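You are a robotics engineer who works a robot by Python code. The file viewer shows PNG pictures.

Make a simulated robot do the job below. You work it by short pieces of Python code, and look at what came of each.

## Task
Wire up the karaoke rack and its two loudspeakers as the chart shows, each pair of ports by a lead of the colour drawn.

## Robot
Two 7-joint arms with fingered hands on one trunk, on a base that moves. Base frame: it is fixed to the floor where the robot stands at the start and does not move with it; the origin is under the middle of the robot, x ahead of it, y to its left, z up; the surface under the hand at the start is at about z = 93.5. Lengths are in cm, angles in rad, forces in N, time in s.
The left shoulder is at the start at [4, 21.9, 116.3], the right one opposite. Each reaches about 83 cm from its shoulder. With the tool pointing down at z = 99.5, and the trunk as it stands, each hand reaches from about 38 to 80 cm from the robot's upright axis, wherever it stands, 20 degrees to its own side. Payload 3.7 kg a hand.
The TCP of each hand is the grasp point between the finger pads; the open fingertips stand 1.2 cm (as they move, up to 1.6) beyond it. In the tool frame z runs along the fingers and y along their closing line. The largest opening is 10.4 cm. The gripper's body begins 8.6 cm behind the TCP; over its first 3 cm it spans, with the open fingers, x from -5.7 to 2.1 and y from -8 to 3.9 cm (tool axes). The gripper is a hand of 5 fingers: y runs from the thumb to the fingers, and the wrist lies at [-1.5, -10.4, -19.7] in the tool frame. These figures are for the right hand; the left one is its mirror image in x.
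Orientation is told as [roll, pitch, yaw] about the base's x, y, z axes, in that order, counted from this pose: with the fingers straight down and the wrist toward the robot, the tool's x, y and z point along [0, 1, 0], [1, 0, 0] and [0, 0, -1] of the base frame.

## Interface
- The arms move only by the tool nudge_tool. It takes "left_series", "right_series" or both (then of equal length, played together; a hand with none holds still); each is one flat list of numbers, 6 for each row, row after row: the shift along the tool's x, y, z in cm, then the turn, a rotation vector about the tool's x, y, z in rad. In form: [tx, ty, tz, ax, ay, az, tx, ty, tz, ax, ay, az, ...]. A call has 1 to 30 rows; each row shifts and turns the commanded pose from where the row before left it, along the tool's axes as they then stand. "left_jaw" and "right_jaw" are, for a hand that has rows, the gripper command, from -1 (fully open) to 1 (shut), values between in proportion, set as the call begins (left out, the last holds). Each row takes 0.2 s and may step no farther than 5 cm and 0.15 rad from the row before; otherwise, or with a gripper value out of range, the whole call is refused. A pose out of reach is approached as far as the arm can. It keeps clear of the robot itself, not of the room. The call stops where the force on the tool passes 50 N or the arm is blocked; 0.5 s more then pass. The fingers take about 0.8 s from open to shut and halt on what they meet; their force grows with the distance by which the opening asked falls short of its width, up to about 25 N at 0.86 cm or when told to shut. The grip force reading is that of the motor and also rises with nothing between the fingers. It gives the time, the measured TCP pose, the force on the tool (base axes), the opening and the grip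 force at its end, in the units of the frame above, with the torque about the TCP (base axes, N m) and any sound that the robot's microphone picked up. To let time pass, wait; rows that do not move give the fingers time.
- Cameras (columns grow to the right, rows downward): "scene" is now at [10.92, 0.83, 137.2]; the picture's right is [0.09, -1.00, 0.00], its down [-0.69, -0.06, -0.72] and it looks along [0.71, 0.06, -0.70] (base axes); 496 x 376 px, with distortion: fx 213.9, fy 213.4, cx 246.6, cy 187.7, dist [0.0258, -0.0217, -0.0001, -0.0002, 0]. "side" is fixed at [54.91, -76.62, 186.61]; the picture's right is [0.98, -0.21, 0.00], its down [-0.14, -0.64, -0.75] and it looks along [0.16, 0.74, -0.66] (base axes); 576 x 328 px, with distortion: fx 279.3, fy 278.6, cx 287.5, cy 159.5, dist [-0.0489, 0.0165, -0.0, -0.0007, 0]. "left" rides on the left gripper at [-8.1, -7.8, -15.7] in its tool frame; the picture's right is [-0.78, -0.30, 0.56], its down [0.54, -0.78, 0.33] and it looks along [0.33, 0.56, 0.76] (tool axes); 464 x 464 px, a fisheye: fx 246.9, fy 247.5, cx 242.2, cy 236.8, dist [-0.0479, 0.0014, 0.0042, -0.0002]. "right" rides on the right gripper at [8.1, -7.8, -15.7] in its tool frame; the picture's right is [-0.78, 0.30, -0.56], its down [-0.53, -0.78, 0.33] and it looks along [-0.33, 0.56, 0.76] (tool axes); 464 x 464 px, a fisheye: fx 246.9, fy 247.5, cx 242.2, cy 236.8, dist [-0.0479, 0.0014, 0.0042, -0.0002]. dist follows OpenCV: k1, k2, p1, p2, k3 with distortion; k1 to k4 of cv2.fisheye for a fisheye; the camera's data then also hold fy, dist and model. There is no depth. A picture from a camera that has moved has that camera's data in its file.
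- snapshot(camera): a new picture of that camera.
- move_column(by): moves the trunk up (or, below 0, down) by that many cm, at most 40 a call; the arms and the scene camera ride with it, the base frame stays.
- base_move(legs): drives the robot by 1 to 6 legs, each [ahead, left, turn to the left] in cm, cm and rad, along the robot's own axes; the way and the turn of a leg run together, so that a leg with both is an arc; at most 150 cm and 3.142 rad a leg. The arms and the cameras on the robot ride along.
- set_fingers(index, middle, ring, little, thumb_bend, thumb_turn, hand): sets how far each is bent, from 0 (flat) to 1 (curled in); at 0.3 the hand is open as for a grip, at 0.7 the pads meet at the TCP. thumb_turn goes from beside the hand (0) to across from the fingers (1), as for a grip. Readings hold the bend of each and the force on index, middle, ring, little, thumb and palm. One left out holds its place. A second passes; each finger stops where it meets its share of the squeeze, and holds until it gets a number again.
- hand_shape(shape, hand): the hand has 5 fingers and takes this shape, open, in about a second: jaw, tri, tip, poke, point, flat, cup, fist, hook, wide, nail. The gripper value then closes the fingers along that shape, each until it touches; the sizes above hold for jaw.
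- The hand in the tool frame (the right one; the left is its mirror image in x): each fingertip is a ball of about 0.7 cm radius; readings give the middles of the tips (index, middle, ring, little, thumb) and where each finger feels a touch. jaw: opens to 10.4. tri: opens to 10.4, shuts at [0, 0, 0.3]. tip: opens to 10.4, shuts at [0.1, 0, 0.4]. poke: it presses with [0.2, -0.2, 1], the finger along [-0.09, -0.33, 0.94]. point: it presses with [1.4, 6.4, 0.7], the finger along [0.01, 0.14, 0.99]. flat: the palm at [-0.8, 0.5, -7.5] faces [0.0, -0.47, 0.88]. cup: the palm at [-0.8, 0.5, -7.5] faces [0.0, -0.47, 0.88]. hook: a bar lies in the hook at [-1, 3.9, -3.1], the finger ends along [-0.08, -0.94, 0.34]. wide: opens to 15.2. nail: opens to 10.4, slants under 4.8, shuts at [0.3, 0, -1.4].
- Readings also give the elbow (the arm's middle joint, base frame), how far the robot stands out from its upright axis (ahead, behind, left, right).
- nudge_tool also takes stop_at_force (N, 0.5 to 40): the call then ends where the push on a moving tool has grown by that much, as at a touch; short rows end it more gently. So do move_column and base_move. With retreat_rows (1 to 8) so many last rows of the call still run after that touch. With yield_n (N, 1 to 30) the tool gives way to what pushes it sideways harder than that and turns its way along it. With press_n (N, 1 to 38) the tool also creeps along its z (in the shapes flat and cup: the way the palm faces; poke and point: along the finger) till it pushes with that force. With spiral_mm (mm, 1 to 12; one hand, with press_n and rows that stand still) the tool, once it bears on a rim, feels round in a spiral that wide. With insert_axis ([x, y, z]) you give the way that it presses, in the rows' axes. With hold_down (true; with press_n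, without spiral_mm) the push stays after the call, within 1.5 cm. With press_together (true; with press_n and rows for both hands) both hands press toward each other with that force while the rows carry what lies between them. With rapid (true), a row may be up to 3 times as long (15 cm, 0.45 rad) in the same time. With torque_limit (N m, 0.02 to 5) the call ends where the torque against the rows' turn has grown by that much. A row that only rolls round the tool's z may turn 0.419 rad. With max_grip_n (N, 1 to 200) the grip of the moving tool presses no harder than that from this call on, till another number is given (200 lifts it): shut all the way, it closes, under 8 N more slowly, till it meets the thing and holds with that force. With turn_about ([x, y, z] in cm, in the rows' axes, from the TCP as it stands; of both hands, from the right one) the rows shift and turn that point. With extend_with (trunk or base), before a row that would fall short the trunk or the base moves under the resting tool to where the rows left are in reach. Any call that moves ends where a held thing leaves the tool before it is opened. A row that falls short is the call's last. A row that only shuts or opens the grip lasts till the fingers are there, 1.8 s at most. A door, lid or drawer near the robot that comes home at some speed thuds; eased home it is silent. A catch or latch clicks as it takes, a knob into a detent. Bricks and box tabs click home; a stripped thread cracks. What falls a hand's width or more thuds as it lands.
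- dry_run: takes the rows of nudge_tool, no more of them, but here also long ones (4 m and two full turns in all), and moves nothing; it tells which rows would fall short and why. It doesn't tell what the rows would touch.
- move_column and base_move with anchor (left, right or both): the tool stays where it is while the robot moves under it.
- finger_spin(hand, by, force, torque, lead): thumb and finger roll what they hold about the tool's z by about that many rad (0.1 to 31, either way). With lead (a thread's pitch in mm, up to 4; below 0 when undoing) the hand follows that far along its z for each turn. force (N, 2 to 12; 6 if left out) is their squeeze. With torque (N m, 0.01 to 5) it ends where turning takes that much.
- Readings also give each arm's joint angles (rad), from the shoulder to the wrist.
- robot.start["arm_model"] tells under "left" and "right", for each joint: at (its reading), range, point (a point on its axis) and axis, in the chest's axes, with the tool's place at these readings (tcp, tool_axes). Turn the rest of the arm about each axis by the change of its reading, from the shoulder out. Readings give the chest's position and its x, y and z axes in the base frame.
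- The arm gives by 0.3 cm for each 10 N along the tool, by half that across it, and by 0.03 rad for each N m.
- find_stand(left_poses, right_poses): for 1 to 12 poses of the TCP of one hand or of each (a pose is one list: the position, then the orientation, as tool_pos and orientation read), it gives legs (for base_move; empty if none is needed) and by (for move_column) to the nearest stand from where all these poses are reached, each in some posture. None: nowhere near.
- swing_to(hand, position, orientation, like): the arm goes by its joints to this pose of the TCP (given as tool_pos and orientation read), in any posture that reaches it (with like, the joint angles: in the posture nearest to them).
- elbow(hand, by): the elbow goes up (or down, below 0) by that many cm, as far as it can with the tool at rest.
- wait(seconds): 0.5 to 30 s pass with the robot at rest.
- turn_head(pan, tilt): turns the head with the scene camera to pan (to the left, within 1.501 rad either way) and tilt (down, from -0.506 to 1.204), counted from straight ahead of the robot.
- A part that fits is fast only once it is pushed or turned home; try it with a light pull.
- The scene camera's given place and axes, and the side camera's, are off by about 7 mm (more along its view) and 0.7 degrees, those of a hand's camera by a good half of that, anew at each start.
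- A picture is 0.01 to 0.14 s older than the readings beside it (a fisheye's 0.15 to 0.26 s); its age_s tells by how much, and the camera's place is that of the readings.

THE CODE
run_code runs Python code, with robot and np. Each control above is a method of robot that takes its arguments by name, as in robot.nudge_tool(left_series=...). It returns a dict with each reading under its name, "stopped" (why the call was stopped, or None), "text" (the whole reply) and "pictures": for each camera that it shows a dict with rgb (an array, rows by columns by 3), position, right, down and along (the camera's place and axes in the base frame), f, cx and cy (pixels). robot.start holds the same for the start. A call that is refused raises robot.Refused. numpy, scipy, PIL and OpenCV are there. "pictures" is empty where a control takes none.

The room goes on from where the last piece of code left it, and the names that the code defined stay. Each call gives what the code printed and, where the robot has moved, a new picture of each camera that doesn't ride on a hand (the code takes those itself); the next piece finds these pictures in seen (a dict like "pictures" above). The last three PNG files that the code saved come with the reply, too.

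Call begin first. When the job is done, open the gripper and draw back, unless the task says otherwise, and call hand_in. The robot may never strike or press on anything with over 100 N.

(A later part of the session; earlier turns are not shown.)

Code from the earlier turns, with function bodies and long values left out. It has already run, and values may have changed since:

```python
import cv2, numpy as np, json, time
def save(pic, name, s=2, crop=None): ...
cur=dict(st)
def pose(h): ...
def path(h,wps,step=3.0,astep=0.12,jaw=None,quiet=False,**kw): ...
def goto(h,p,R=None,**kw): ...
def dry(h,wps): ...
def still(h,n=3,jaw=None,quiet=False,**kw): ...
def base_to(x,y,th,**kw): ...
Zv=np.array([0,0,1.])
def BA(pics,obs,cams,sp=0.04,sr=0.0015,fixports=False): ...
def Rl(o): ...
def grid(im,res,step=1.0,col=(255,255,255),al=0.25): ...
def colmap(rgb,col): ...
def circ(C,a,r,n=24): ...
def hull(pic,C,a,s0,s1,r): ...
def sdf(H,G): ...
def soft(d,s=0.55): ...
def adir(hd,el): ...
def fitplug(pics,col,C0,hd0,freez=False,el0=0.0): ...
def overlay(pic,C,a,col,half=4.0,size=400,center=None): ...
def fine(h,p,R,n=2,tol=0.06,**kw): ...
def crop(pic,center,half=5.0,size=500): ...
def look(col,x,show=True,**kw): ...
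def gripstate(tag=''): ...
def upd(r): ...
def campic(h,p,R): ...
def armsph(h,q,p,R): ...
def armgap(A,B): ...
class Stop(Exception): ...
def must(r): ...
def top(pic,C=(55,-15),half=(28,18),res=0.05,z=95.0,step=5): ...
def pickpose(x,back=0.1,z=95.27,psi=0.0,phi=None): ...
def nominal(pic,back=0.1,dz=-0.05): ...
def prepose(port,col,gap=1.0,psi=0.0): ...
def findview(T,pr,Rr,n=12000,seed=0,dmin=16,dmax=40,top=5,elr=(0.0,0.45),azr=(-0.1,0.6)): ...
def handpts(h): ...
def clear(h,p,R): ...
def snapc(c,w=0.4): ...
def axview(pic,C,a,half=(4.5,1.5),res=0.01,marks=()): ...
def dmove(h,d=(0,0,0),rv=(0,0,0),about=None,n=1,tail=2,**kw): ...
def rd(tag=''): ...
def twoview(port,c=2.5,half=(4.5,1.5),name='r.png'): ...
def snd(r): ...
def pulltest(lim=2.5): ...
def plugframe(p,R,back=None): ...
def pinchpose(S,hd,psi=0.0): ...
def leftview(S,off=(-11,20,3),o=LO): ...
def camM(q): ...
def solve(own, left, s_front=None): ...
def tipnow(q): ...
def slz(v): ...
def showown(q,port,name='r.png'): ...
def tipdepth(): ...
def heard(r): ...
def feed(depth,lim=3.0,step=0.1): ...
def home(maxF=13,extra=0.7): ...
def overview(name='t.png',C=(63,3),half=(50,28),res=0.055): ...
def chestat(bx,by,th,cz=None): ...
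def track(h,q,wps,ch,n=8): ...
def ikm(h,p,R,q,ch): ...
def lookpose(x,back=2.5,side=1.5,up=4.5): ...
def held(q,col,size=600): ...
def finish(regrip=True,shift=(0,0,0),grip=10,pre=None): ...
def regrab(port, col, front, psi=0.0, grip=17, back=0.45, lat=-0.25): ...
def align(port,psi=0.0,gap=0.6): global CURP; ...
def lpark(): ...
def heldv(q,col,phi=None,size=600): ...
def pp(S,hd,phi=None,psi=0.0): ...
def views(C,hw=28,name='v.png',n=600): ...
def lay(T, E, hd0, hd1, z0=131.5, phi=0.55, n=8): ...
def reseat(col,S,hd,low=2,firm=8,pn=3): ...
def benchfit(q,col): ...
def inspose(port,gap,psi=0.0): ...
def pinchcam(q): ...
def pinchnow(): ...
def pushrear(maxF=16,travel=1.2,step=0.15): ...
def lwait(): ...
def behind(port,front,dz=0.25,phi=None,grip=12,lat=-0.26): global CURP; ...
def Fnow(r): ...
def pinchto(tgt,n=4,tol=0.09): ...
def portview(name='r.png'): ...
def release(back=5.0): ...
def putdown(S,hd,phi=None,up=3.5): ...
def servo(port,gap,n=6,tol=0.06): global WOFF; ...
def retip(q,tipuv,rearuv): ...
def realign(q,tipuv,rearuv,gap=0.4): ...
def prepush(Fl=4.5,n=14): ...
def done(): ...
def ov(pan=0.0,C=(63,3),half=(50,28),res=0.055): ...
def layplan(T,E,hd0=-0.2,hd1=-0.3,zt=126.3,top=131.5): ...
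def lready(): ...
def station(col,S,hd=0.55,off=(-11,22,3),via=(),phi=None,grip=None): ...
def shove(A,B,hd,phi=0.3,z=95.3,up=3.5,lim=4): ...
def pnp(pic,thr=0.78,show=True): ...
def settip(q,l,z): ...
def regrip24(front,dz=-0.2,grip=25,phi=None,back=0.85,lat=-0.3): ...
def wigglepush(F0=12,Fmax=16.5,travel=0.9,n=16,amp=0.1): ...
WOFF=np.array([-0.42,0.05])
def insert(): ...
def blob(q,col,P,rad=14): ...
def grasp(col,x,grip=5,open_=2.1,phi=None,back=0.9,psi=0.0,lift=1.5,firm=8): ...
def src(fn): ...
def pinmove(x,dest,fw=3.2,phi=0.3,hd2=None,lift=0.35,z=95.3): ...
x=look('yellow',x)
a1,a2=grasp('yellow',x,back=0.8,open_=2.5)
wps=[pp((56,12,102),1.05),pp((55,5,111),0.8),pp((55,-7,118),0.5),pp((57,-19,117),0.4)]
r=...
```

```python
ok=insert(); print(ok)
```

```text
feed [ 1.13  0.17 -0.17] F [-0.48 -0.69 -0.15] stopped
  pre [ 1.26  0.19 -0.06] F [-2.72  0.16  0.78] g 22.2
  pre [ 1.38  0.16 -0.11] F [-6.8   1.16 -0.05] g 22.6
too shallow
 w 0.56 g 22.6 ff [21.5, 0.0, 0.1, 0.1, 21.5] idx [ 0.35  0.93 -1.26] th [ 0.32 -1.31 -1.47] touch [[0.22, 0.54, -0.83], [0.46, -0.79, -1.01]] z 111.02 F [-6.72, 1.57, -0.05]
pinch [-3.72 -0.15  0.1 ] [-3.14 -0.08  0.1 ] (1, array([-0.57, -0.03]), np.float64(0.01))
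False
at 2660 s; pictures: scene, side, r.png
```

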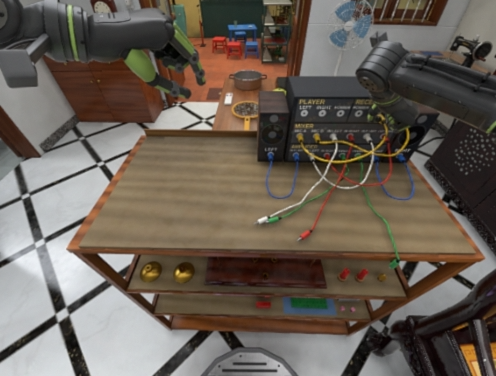

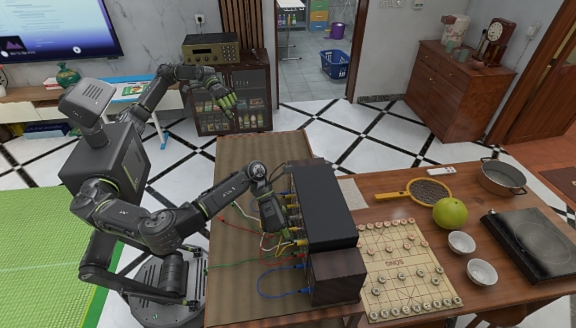

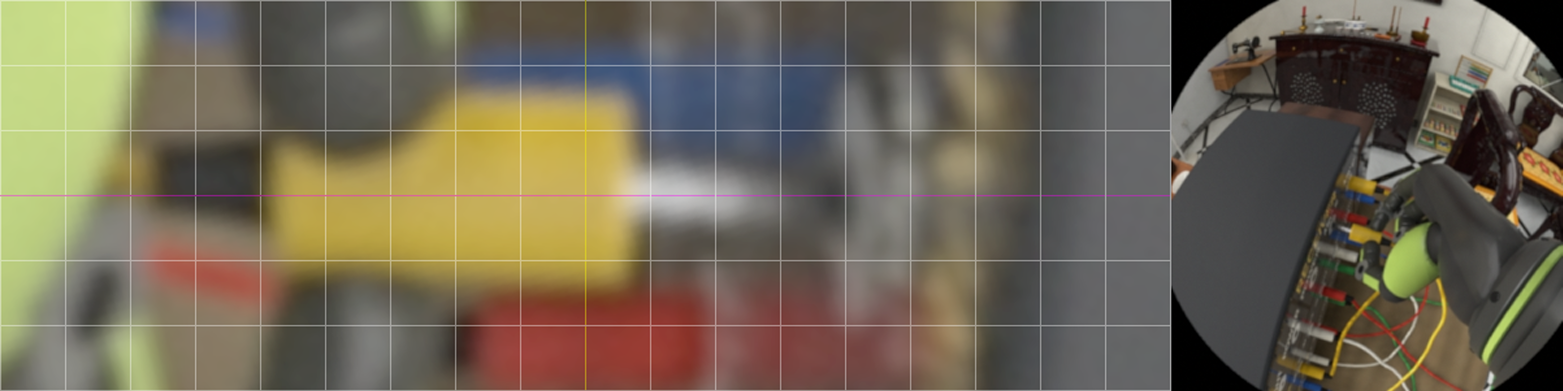

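```python
ok=wigglepush(F0=7.5,Fmax=10,travel=0.7,n=7); print(ok,tipdepth()); gripstate(); portview()
```

```text
[0.   0.09 0.  ] t 0.01 F [-7.2   0.43  0.02]
   [0.  0.  0.1] t 0.03 F [-6.49  0.22  0.51]
   [0.   0.   0.09] t 0.15 F [-4.43  0.04 -0.62]
   [0.12 0.   0.  ] t 0.32 F [-4.52 -0.15 -1.02]
   [0.12 0.   0.  ] t 0.43 F [-4.71 -0.36 -0.82]
   [0.11 0.   0.  ] t 0.45 F [-5.21 -1.45 -0.86]
   [ 0.1  -0.12  0.  ] t 0.54 F [-6.28 -0.32 -1.04]
False [ 1.93  0.11 -0.09]
 w 0.56 g 22.6 ff [22.5, 0.1, 0.0, 0.1, 21.3] idx [ 0.4   0.92 -1.3 ] th [ 0.21 -1.32 -1.48] touch [[0.3, 0.52, -1.03], [0.39, -0.79, -0.95]] z 111.04 F [-6.29, 0.06, -1.04]
no ports
pinch [-2.98 -0.11  0.12] [-2.6  -0.13  0.12] None
at 2668 s; pictures: scene, side, r.png
```

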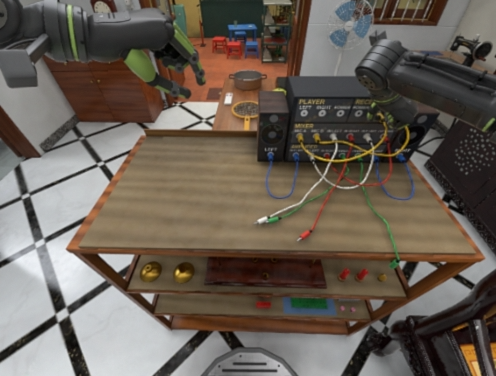

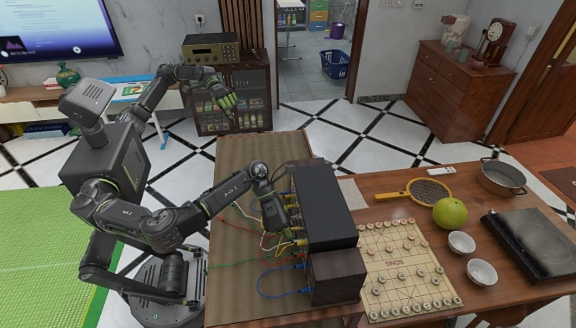

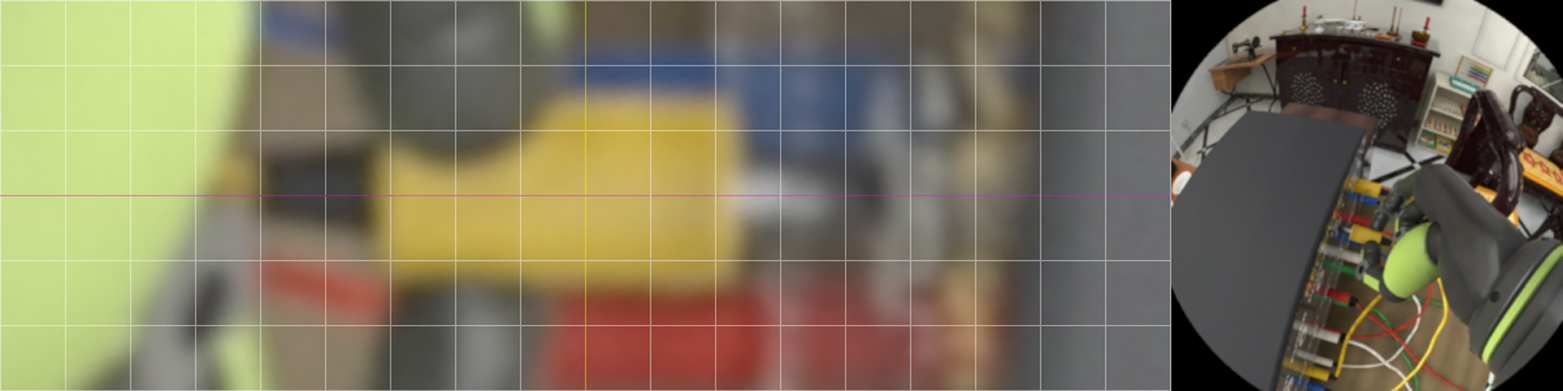

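```python
print(WOFF); WOFF=np.array([-0.6,0.03])
regrip24(-1.05); ok=wigglepush(F0=14,Fmax=18.5,travel=1.7,n=14); print(ok)
if ok: done()
else: gripstate(); portview()
```

```text
[-0.38  0.04]
  pinch [-3.33 -0.26  0.29] readings [-2.72 -0.24  0.18]
  pinch [-3.26 -0.24 -0.01] readings [-2.59 -0.22 -0.12]
  pinch [-3.23 -0.42 -0.06] readings [-2.53 -0.32 -0.2 ]
  pinch [-2.99 -0.51 -0.01] readings [-2.32 -0.42 -0.15]
regrip w 0.65 g 11.3 ff [12.2, 0.1, 0.1, 0.0, 12.5] idx [ 0.57  0.9  -1.36] th [ 0.28 -1.35 -1.47] touch [[0.45, 0.46, -1.31], [0.25, -0.9, -1.53]] z 110.81 F [-1.03, 0.37, 0.32]
   [0.22 0.   0.  ] t -0.03 F [-4.61  0.15  0.17]
   [0.22 0.   0.  ] t 0.15 F [-8.5  -0.41 -0.07]
   [ 0.22 -0.    0.  ] t 0.26 F [-11.68  -0.54   0.  ]
   [ 0.1 -0.   0. ] t 0.53 F [-8.82 -0.42 -0.01]
   [0.21 0.   0.  ] t 0.55 F [-8.22 -0.53  0.54]
   [0.22 0.   0.09] t 0.73 F [-8.67  0.1   0.35]
   [ 0.21 -0.    0.  ] t 1.00 F [-8.78  0.37  0.07]
   SOUND ['heard: snap']
   [ 0.21 -0.    0.  ] t 1.27 F [-10.24   0.71  -1.27]
True
pull s,l,z [-0.66 -0.13 -1.52] rot [-0.002, -0.047, 0.005] F [3.71, -1.72, 0.23] None
open w 1.88 g 0.1 ff [0.0, 1.8, 0.0, 0.0, 0.0] idx [ 0.3   1.66 -1.44] th [ 0.3  -1.83 -1.51] touch [[-0.98, 0.13, -2.39]] z 110.85 F [-0.2, -0.1, 0.54]
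pinch [-7.71 -0.11  2.65] [-7.15 -0.13  2.63] (3, array([-0.56,  0.03]), np.float64(0.14))
at 2697 s; pictures: scene, side, r.png
```

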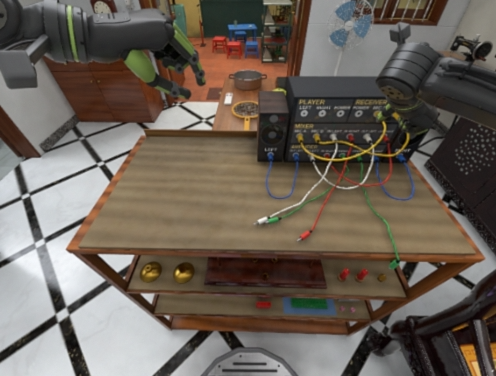

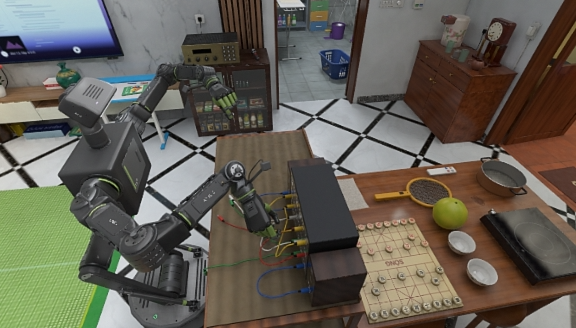

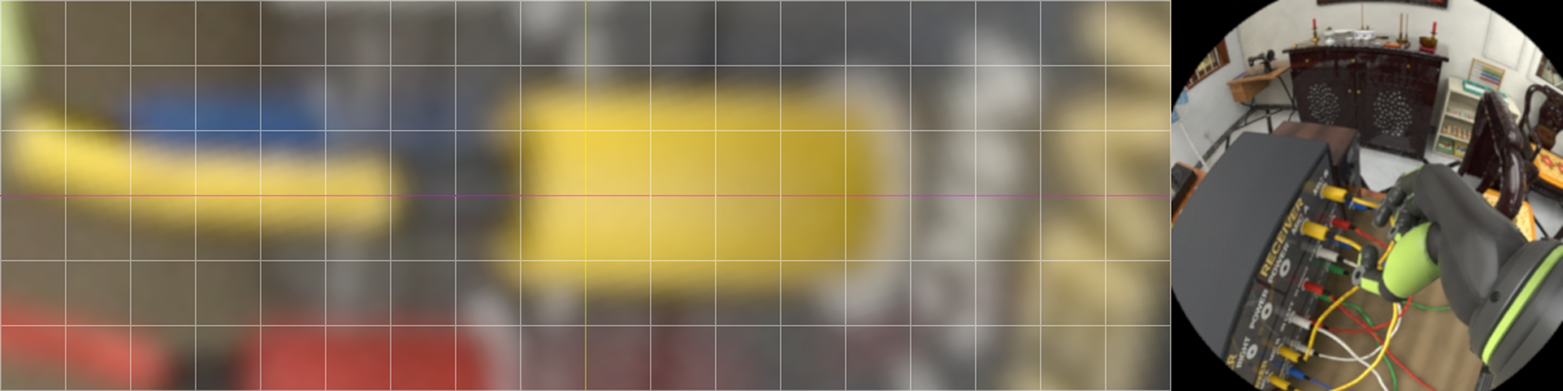

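```python
lpark()
must(path('right',[pp((57,-26,119),0.2),pp((48,-32,118),0.4)],step=2.5,quiet=True))
q=ov(0.0,C=(54,-8),half=(26,20),res=0.033)
```

```text
at 2704 s; pictures: scene, side, t.png
```

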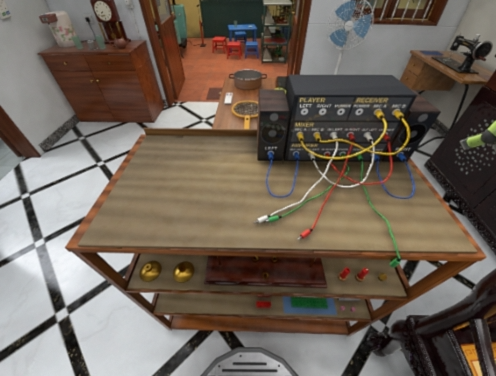

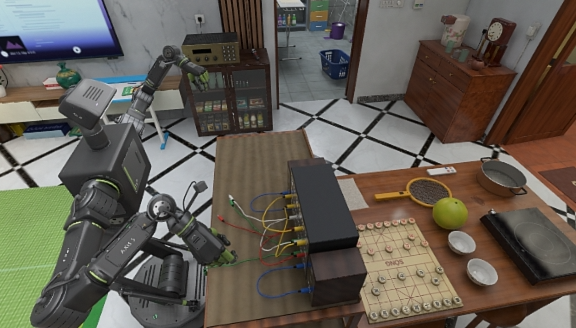

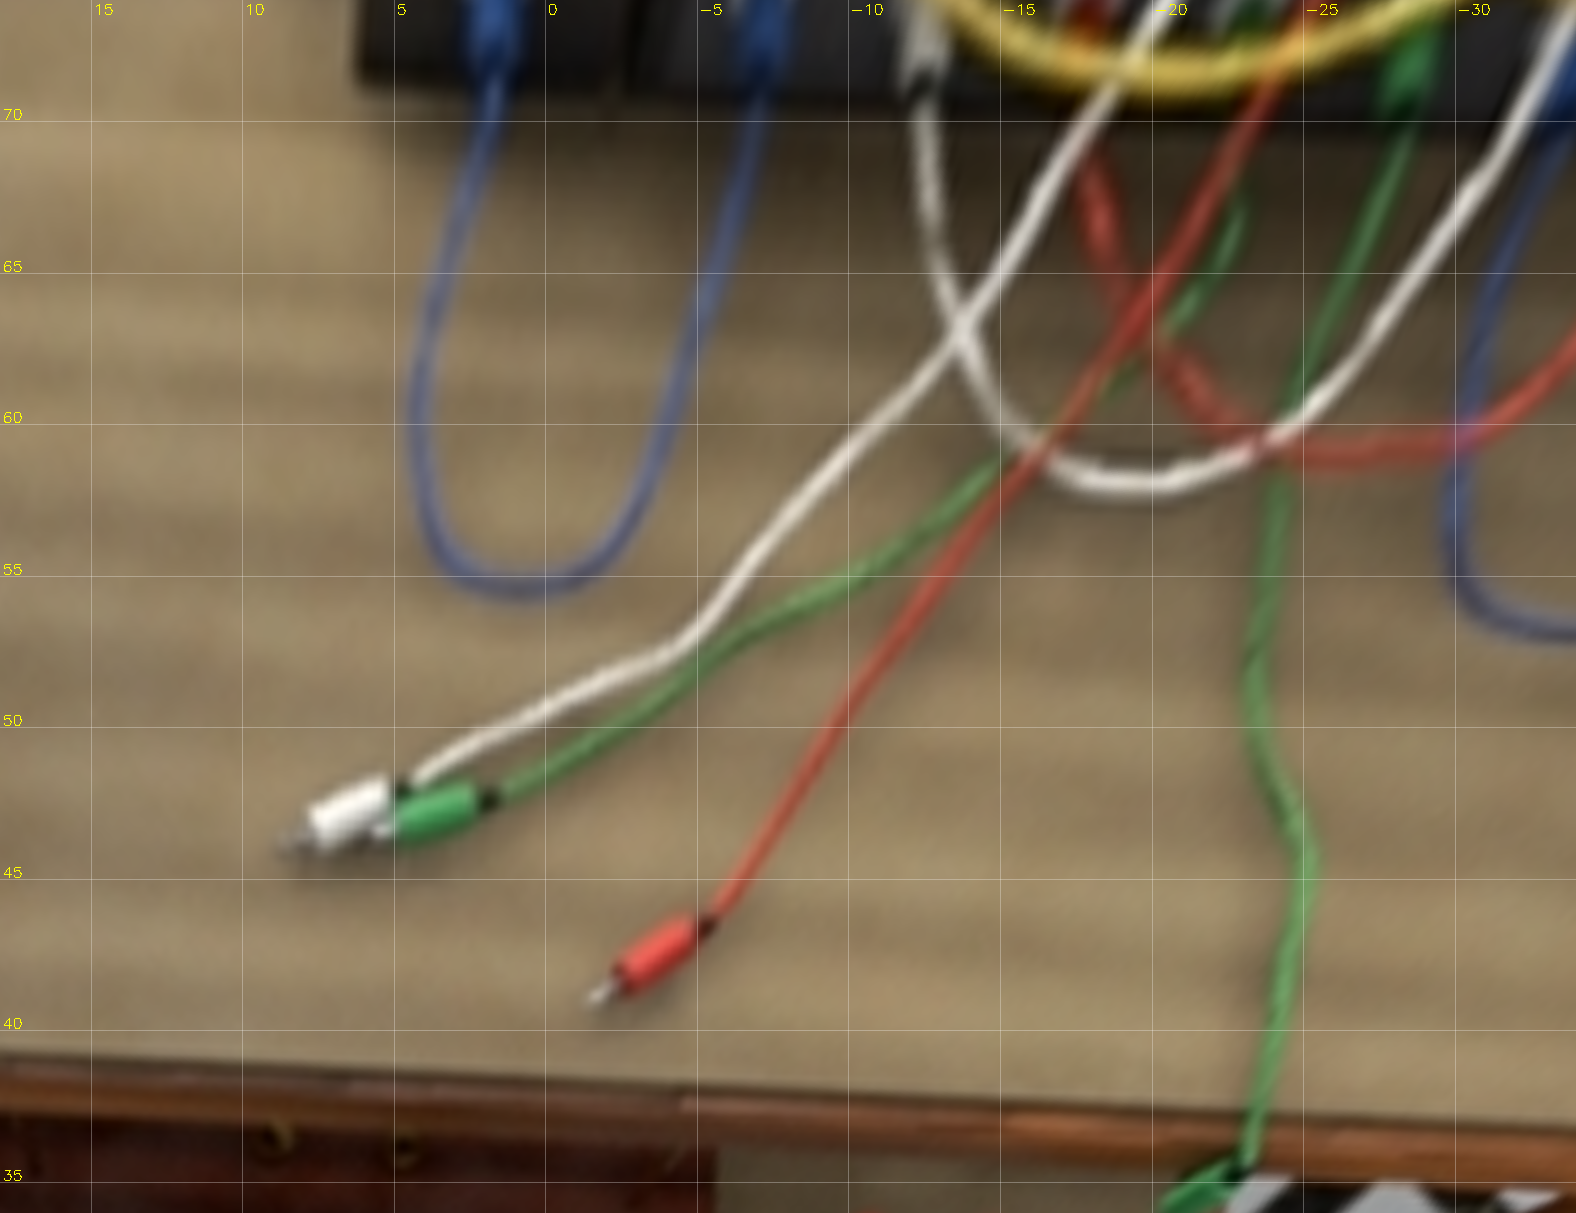

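```python
def slide(x,dest,fw=0.9,phi=0.3,hd2=None,lift=0.35,z=95.3,op=2.1):
    p,R=pickpose(x,back=-fw,phi=phi,z=z)
    must(goto('right',p+[0,0,2.5],R,quiet=True,jaw=1-op/5.2,step=1.5,stop_at_force=6))
    fine('right',p+[0,0,1.2],R,n=2,tol=0.1)
    r=goto('right',p,R,step=0.2,stop_at_force=3,quiet=True); print('down',pose('right')[0]-p,r['stopped'] and 'touch')
    still('right',7,jaw=1,max_grip_n=6,quiet=True); gripstate('held')
    hd2=x[3] if hd2 is None else hd2
    p0,_=pose('right'); goto('right',p0+Zv*lift,R,step=0.2,quiet=True)
    S=np.r_[dest[:2],z]+adir(hd2,0)*fw
    r=goto('right',*pp(S+Zv*lift,hd2,phi),step=0.5,astep=0.06,quiet=True,stop_at_force=4); print(r['stopped'])
    p0,R=pose('right'); goto('right',p0-Zv*lift,R,step=0.15,quiet=True,stop_at_force=3)
    still('right',3,jaw=1-2.2/5.2,quiet=True); p0,R=pose('right'); must(goto('right',p0+Zv*3.5,R,step=1.0,quiet=True))
    return np.array([dest[0],dest[1],95.13,hd2,0])
must(path('right',[pp((46,-12,118),1.0),pp((46,3,108),1.9)],step=3,quiet=True))
x=look('white',np.array([47.2,6.5,95.13,2.02,0]),back=0.5)
```

```text
plug [47.4   6.69 95.13  1.98 -0.  ] 0.261
at 2709 s; pictures: scene, side, look.png
```

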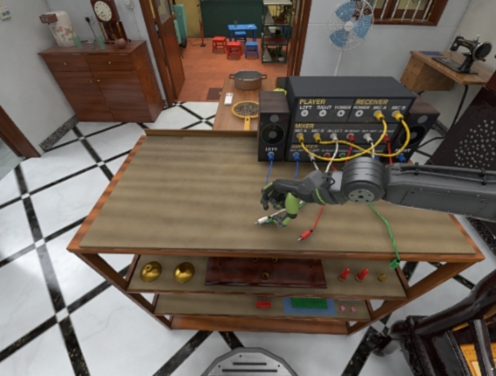

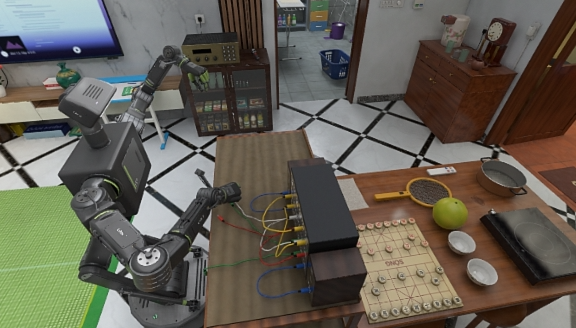

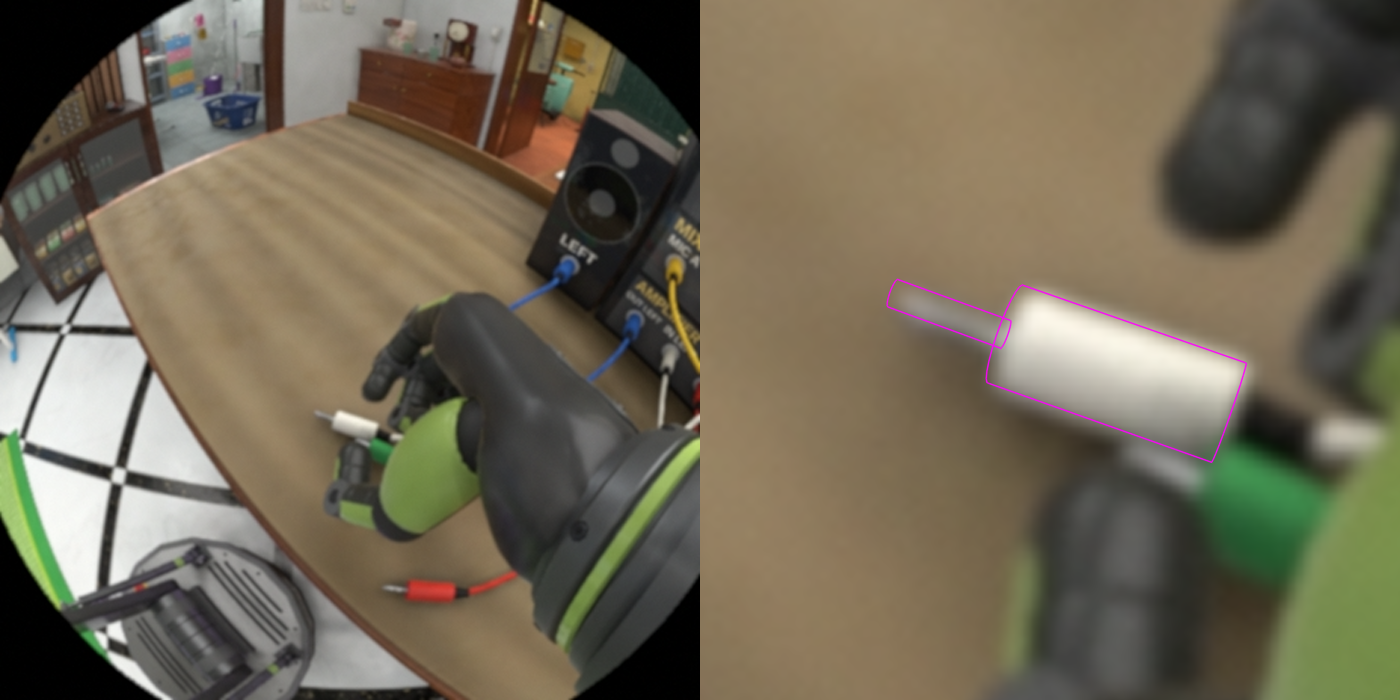

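```python
x=slide(x,(53,8.5),fw=0.9,hd2=1.5)
x=look('white',x)
```

```text
down [-0.17  0.05  0.21] None
held w 0.62 g 3.3 ff [2.4, 0.0, 0.0, 0.1, 2.3] idx [ 0.4   0.99 -1.35] th [ 0.24 -1.34 -1.49] touch [[0.1, 0.41, -0.95], [0.14, -0.65, -1.3]] z 94.07 F [-0.07, -0.04, 0.07]
None
plug [53.24  8.33 95.13  1.61 -0.  ] 0.206
at 2727 s; pictures: scene, side, look.png
```

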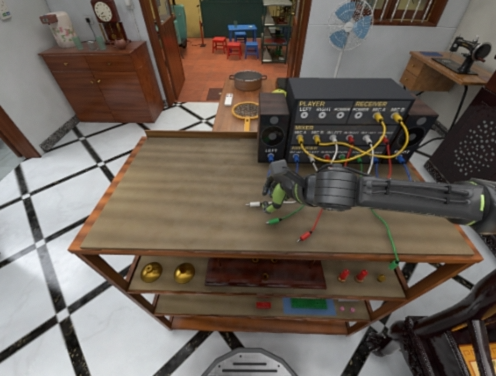

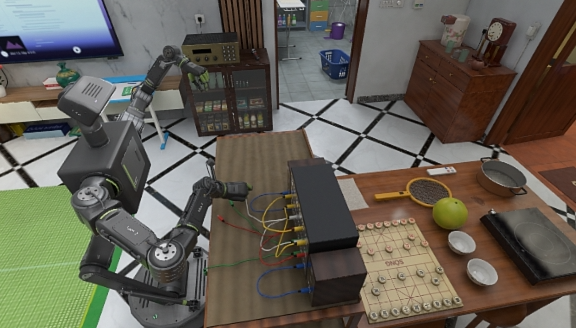

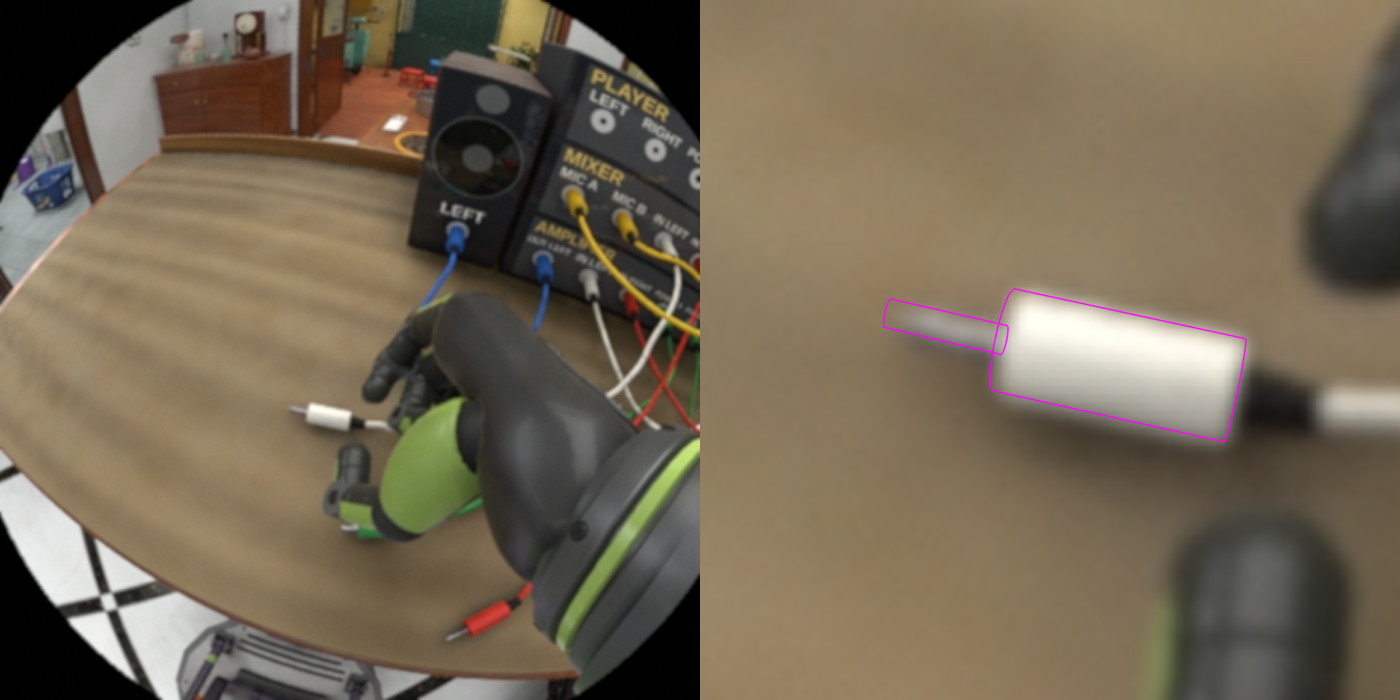

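```python
a1,a2=grasp('white',x,back=0.8,open_=2.2)
save(np.hstack([heldv(a1,'white'),heldv(a2,'white')]),'h.png',1)
wps=[pp((53,6.5,102),1.45),pp((54,2,110),1.0),pp((57,-4,116),0.5)]
r=dry('right',wps)
if 'every row' in r['text'] and cur['right_finger_force']>5:
    must(path('right',wps,step=1.0,astep=0.07)); gripstate()
    base_to(4.4,18,-0.04,anchor='right'); print(cur['robot x, y, heading'])
    s,d,r=views((60,-10,106),hw=22)
    lready(); station('white',(59,-6,116),hd=0.4)
```

```text
down [-0.02  0.01  0.45] None
pressed [-0.09 -0.05  0.13] [0.1, 0.0, 0.0, 0.0, 0.1]
firm w 0.48 g 7.8 ff [8.5, 0.1, 0.0, 0.2, 8.1] idx [ 0.36  0.79 -1.3 ] th [ 0.35 -1.27 -1.54] touch [[0.28, 0.25, -1.25], [0.37, -0.8, -1.24]] z 93.92 F [-0.11, 0.55, 2.73]
lifted w 0.38 g 7.9 ff [7.1, 0.0, 0.1, 0.1, 6.7] idx [ 0.36  0.79 -1.3 ] th [ 0.35 -1.27 -1.54] touch [[0.31, 0.33, -1.22], [0.15, -0.79, -1.17]] z 95.23 F [-0.26, 0.03, -0.14]
every row is in reach
right fingertips at the last pose, as now bent (base frame): [[57.5, -4.7, 116.1], [54.0, -5.4, 119.3], [52.4, -6.1, 119.0], [51.2, -6.7, 118.8], [56.3, -2.9, 116.2]]
right p [ 57.43  -3.73 114.74] o [0.55, -0.001, -1.067] F [0.8, 1.1, -0.4] w 0.38 g 8.1 el [33.84, -28.16, 125.73] stop None
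 w 0.38 g 8.1 ff [7.1, 0.1, 0.0, 0.1, 6.6] idx [ 0.36  0.79 -1.3 ] th [ 0.35 -1.27 -1.54] touch [[0.31, 0.26, -1.13], [0.15, -0.86, -1.21]] z 114.74 F [-0.26, 0.03, -0.14]
base [4.31, 17.86, -0.033] None [56.1, 31.1, 61.1, 49.6]
[4.31, 17.86, -0.033]
dist 25.0 M [[0.9, -0.43], [-0.13, 0.99]]
station w 0.38 g 7.8 ff [7.1, 0.1, 0.1, 0.1, 6.6] idx [ 0.36  0.79 -1.3 ] th [ 0.35 -1.27 -1.54] touch [[0.19, 0.32, -1.07], [0.18, -0.83, -1.22]] z 114.53 F [0.02, -0.22, 0.08]
at 2756 s; pictures: scene, side, h.png, v.png, insp.png
```

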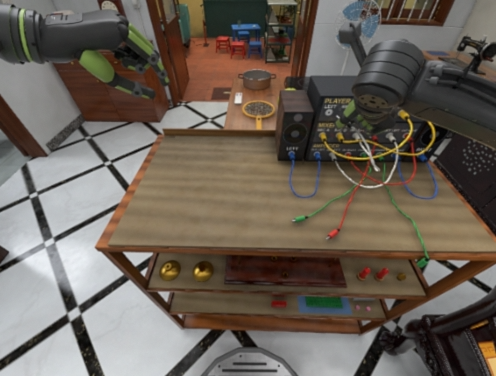

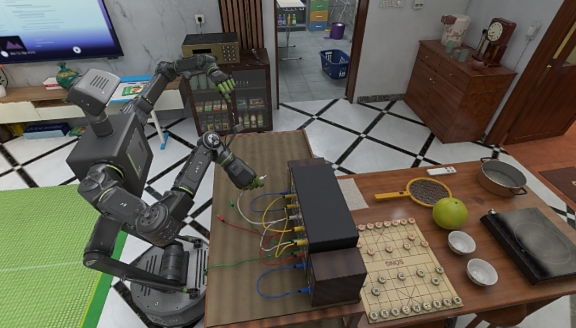

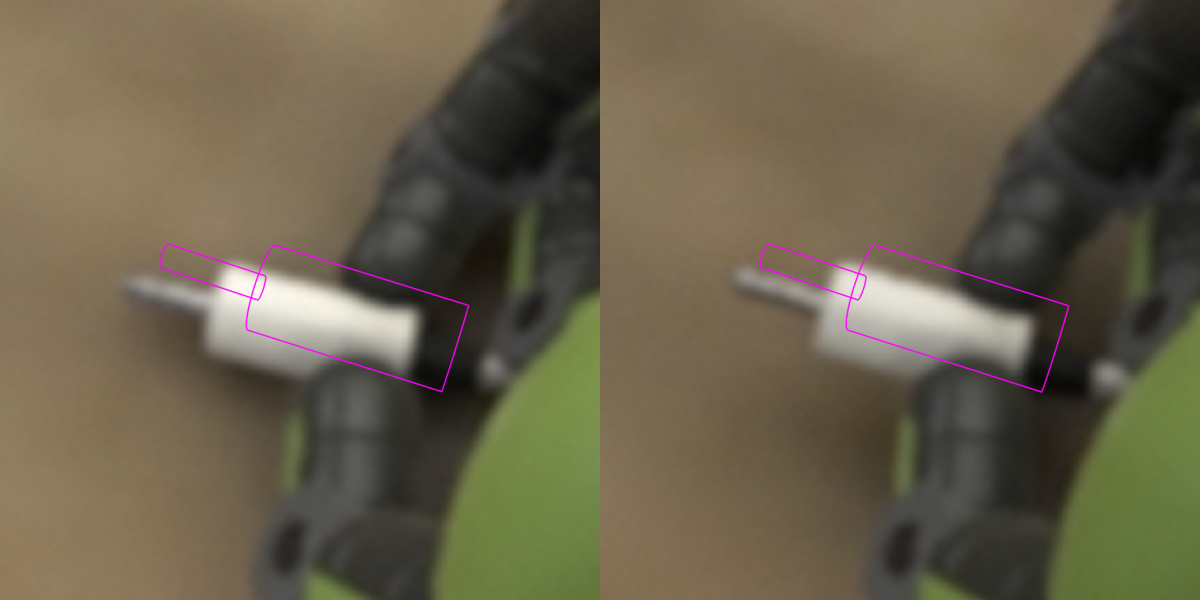

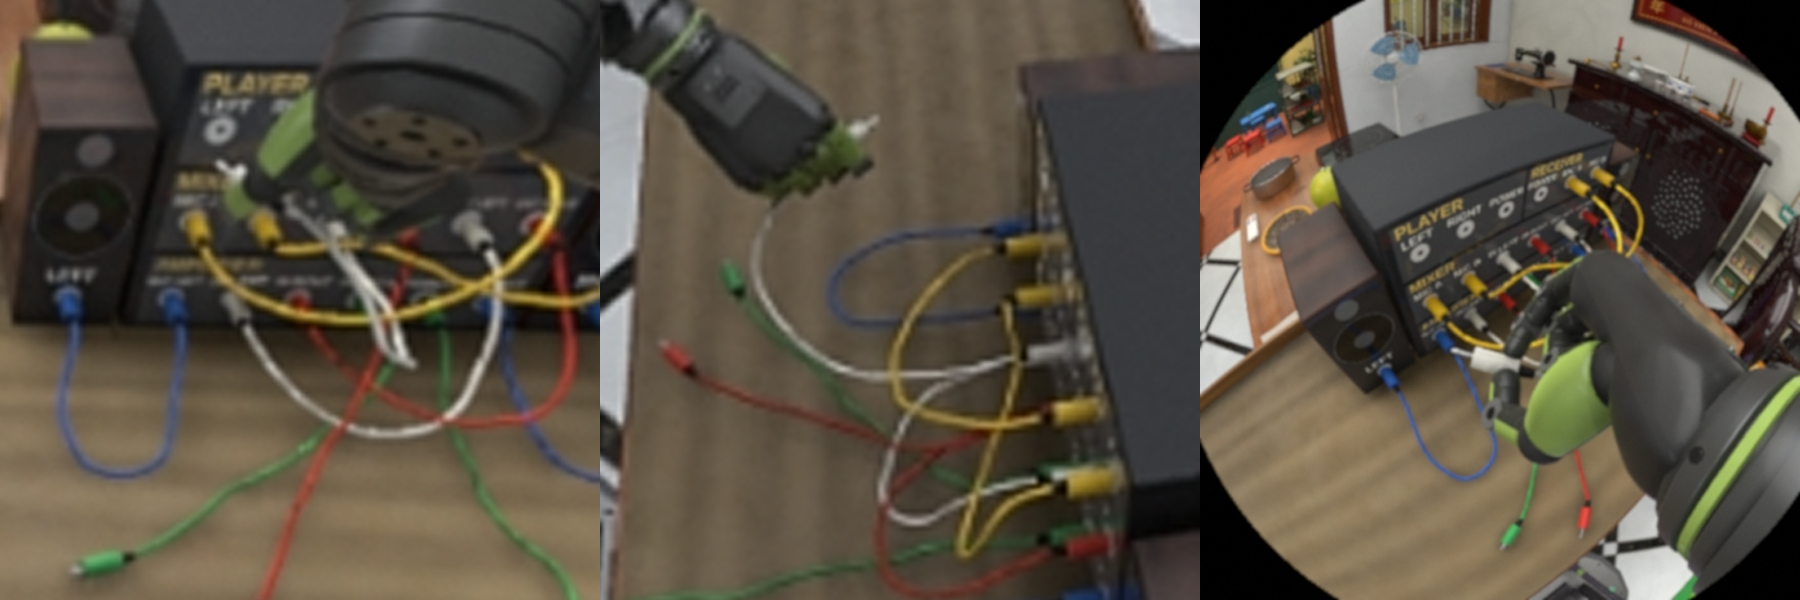

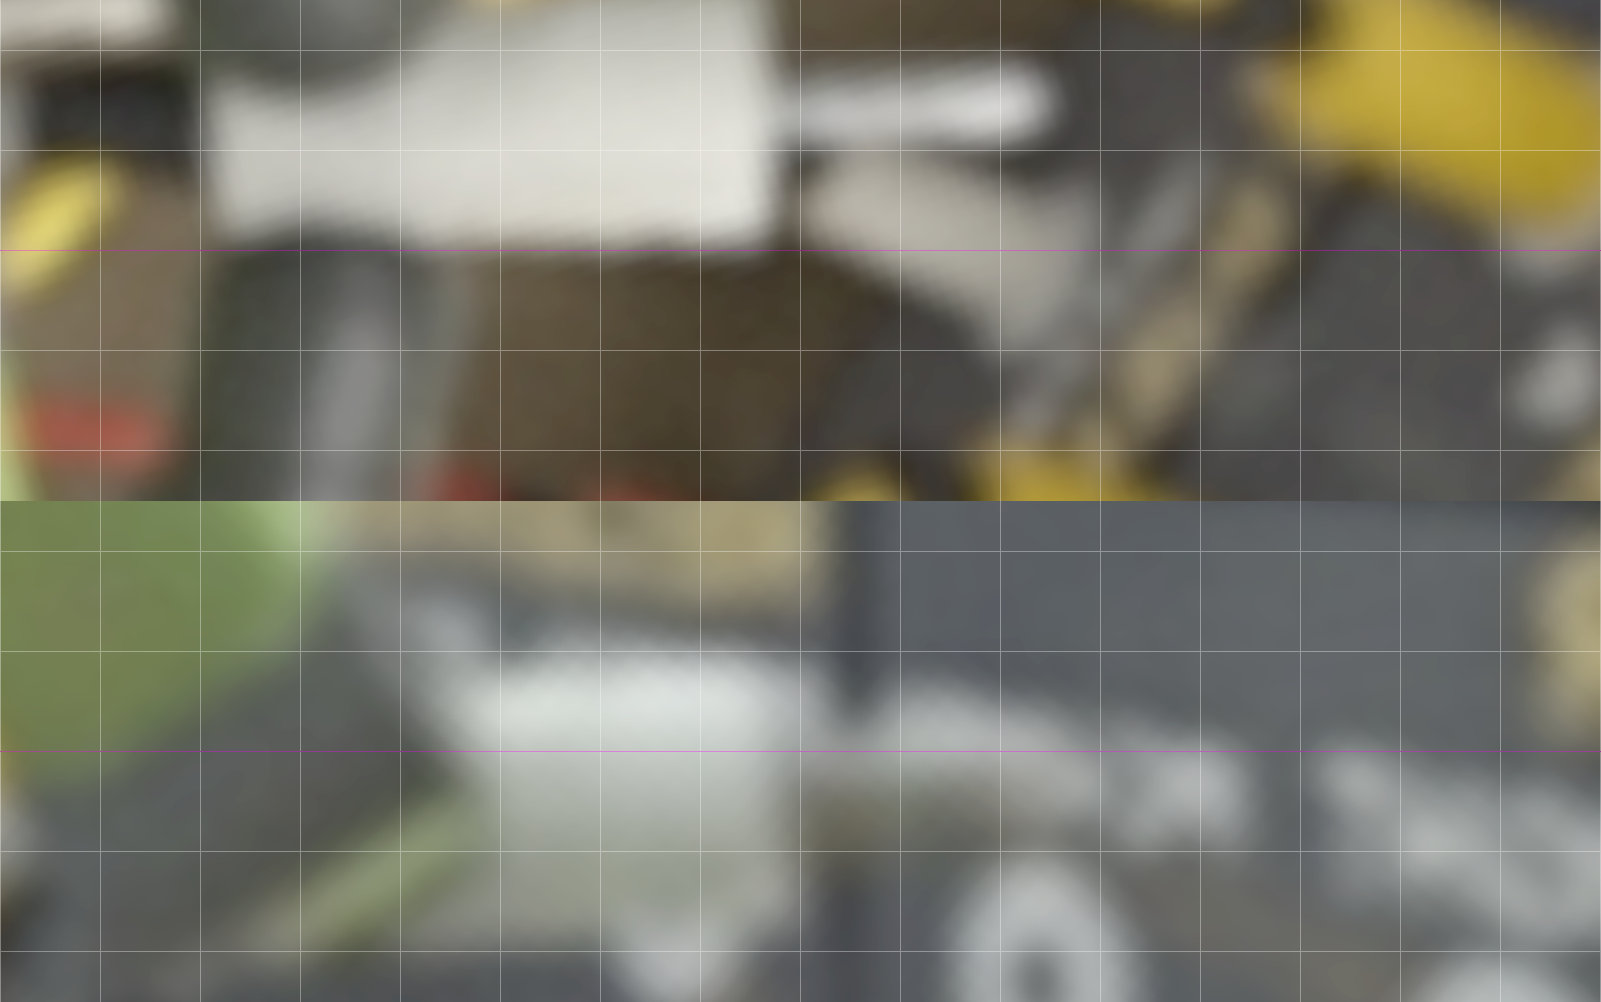

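```python
solve([(492,122),(1055,100)],[(505,801),(1060,779)])
q,e=align('T1',gap=0.5)
```

```text
in hand: centre [-0.05  0.63 -0.17] dir [0.997, 0.064, 0.049] tip [ 2.69  0.8  -0.03]
clear (0.8, 17.4)
 tip [-0.8  -0.13  0.  ] by readings [-0.74  0.18  0.13] dir [0.002, 0.002] 1
no ports
 tip [-0.64 -0.08 -0.02] by readings [-0.57  0.3  -0.06] dir [0.001, 0.004] 0
no ports
 tip [-0.48 -0.14 -0.1 ] by readings [-0.37  0.35  0.02] dir [0.001, -0.0] 0
no ports
 tip [-0.38  0.05 -0.03] by readings [-0.42  0.6   0.03] dir [0.004, 0.002] 0
 w 0.38 g 8.2 ff [7.1, 0.0, 0.0, 0.0, 6.7] idx [ 0.36  0.79 -1.3 ] th [ 0.35 -1.27 -1.54] touch [[0.24, 0.28, -1.17], [0.3, -0.77, -1.11]] z 111.13 F [-0.06, -0.04, -0.22]
at 2763 s; pictures: scene, side, al.png
```

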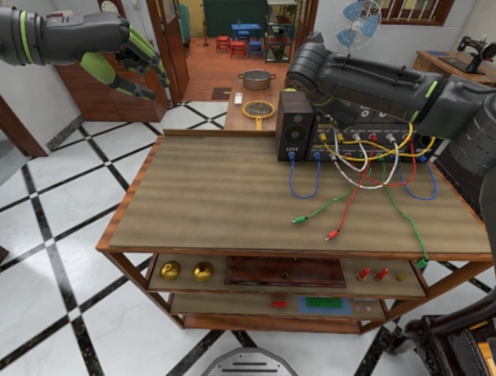

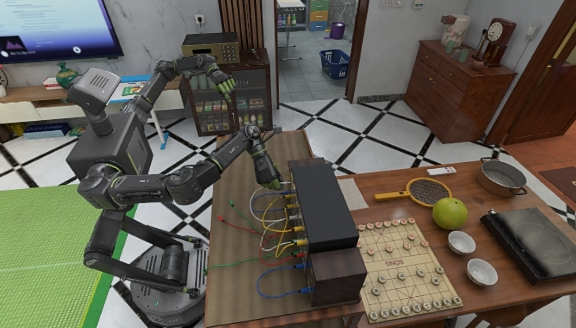

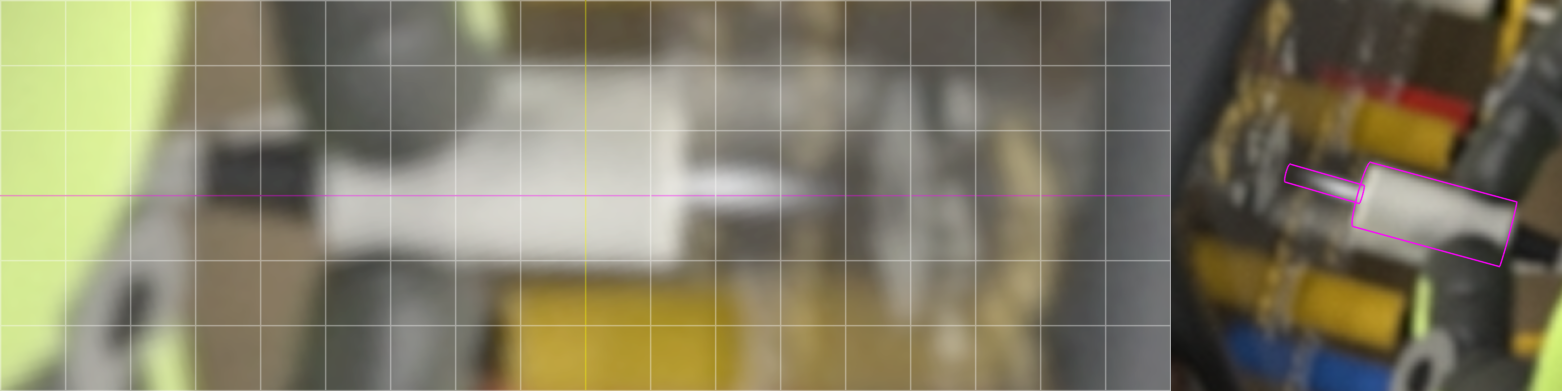

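```python
ok=insert(); print(ok)
```

```text
feed [0.59 0.06 0.19] F [-1.12 -0.46 -0.26] stopped
  pre [ 0.67 -0.06 -0.05] F [-2.55 -0.95 -0.01] g 20.2
  pre [ 0.69 -0.05 -0.01] F [-3.18  0.36 -0.62] g 22.1
  pre [ 0.98  0.13 -0.06] F [-3.4   0.68 -0.51] g 21.9
  pre [1.1  0.04 0.1 ] F [-2.62  0.01 -0.49] g 22.2
  pre [1.09 0.04 0.12] F [-4.24 -0.26 -0.69] g 22.1
  pre [ 1.1  -0.05  0.18] F [-8.02 -0.11 -0.6 ] g 22.3
no ports
  pinch [-2.48 -0.26  0.18] readings [-1.87 -0.25  0.18]
no ports
  pinch [-2.41 -0.33  0.04] readings [-1.81 -0.32  0.04]
no ports
  pinch [-2.5  -0.24 -0.2 ] readings [-1.89 -0.24 -0.2 ]
no ports
  pinch [-2.72 -0.32 -0.  ] readings [-2.12 -0.31 -0.  ]
regrip w 0.46 g 25.2 ff [21.5, 0.0, 0.1, 0.1, 21.6] idx [ 0.38  0.74 -1.33] th [ 0.26 -1.17 -1.48] touch [[0.44, 0.38, -0.87], [0.4, -0.76, -1.0]] z 111.0 F [-0.78, 0.26, -0.05]
   [0.22 0.   0.  ] t 0.03 F [-5.01 -0.    0.45]
   [0.22 0.   0.  ] t 0.23 F [-8.1   0.01 -0.24]
   [0.22 0.   0.  ] t 0.38 F [-11.26  -0.84   0.52]
   [ 0.11 -0.09  0.09] t 0.56 F [-11.96   0.7   -0.1 ]
   [ 0.1 -0.   0. ] t 0.80 F [-10.03   1.13   0.37]
   SOUND ['heard: snap']
   [0.16 0.09 0.  ] t 1.00 F [-9.1  -0.05 -0.02]
pull s,l,z [-0.83 -0.34 -1.2 ] rot [-0.002, -0.051, 0.0] F [2.53, -1.12, 0.89] None
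open w 1.96 g 0.0 ff [0.1, 0.0, 0.0, 0.0, 0.0] idx [ 0.37  1.64 -1.37] th [ 0.15 -1.72 -1.48] touch [] z 111.13 F [-0.03, -0.18, 0.03]
pinch [-7.82 -0.23  3.1 ] [-7.28 -0.3   3.04] (3, array([-0.54,  0.1 ]), np.float64(0.17))
True
at 2803 s; pictures: scene, side, r.png
```

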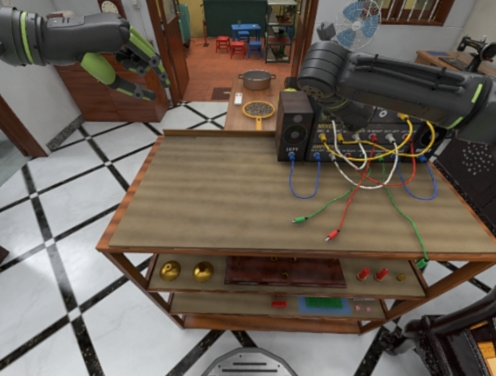

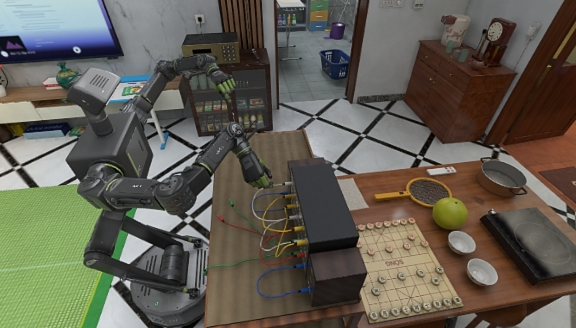

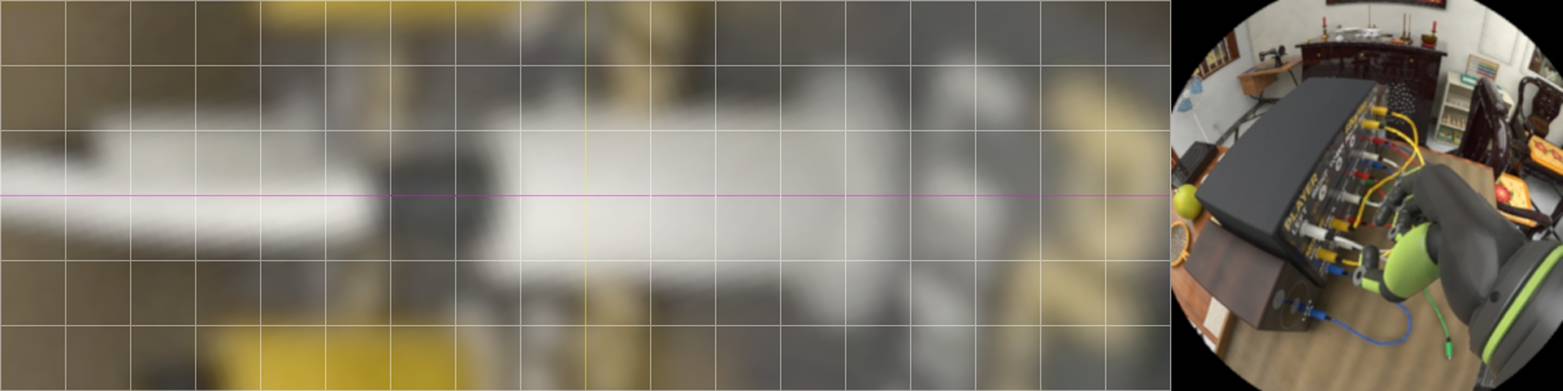

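```python
lpark()
must(path('right',[pp((56,-5,119),0.3),pp((44,-4,116),1.2)],step=2.5,quiet=True))
base_to(0,8,-0.04,anchor='right'); print(cur['robot x, y, heading'])
x=np.array([42.5,-3.5,95.13,2.42,0]); p,R=lookpose(x)
r=dry('right',[pp((42,-4,108),2.2),(p,R),pickpose(x,back=0.8)])
if 'every row' in r['text']:
    must(goto('right',*pp((42,-4,108),2.2),step=2.5,quiet=True)); x=look('red',x)
```

```text
base [-0.1, 8.01, -0.045] None [50.3, 32.1, 61.0, 51.9]
[-0.1, 8.01, -0.045]
every row is in reach
right fingertips at the last pose, as now bent (base frame): [[44.1, -2.8, 95.3], [44.8, -6.2, 97.6], [45.9, -7.6, 97.3], [46.7, -8.6, 97.3], [41.9, -5.4, 95.3]]
plug [42.76 -3.51 95.13  2.15  0.  ] 0.088
at 2816 s; pictures: scene, side, look.png
```

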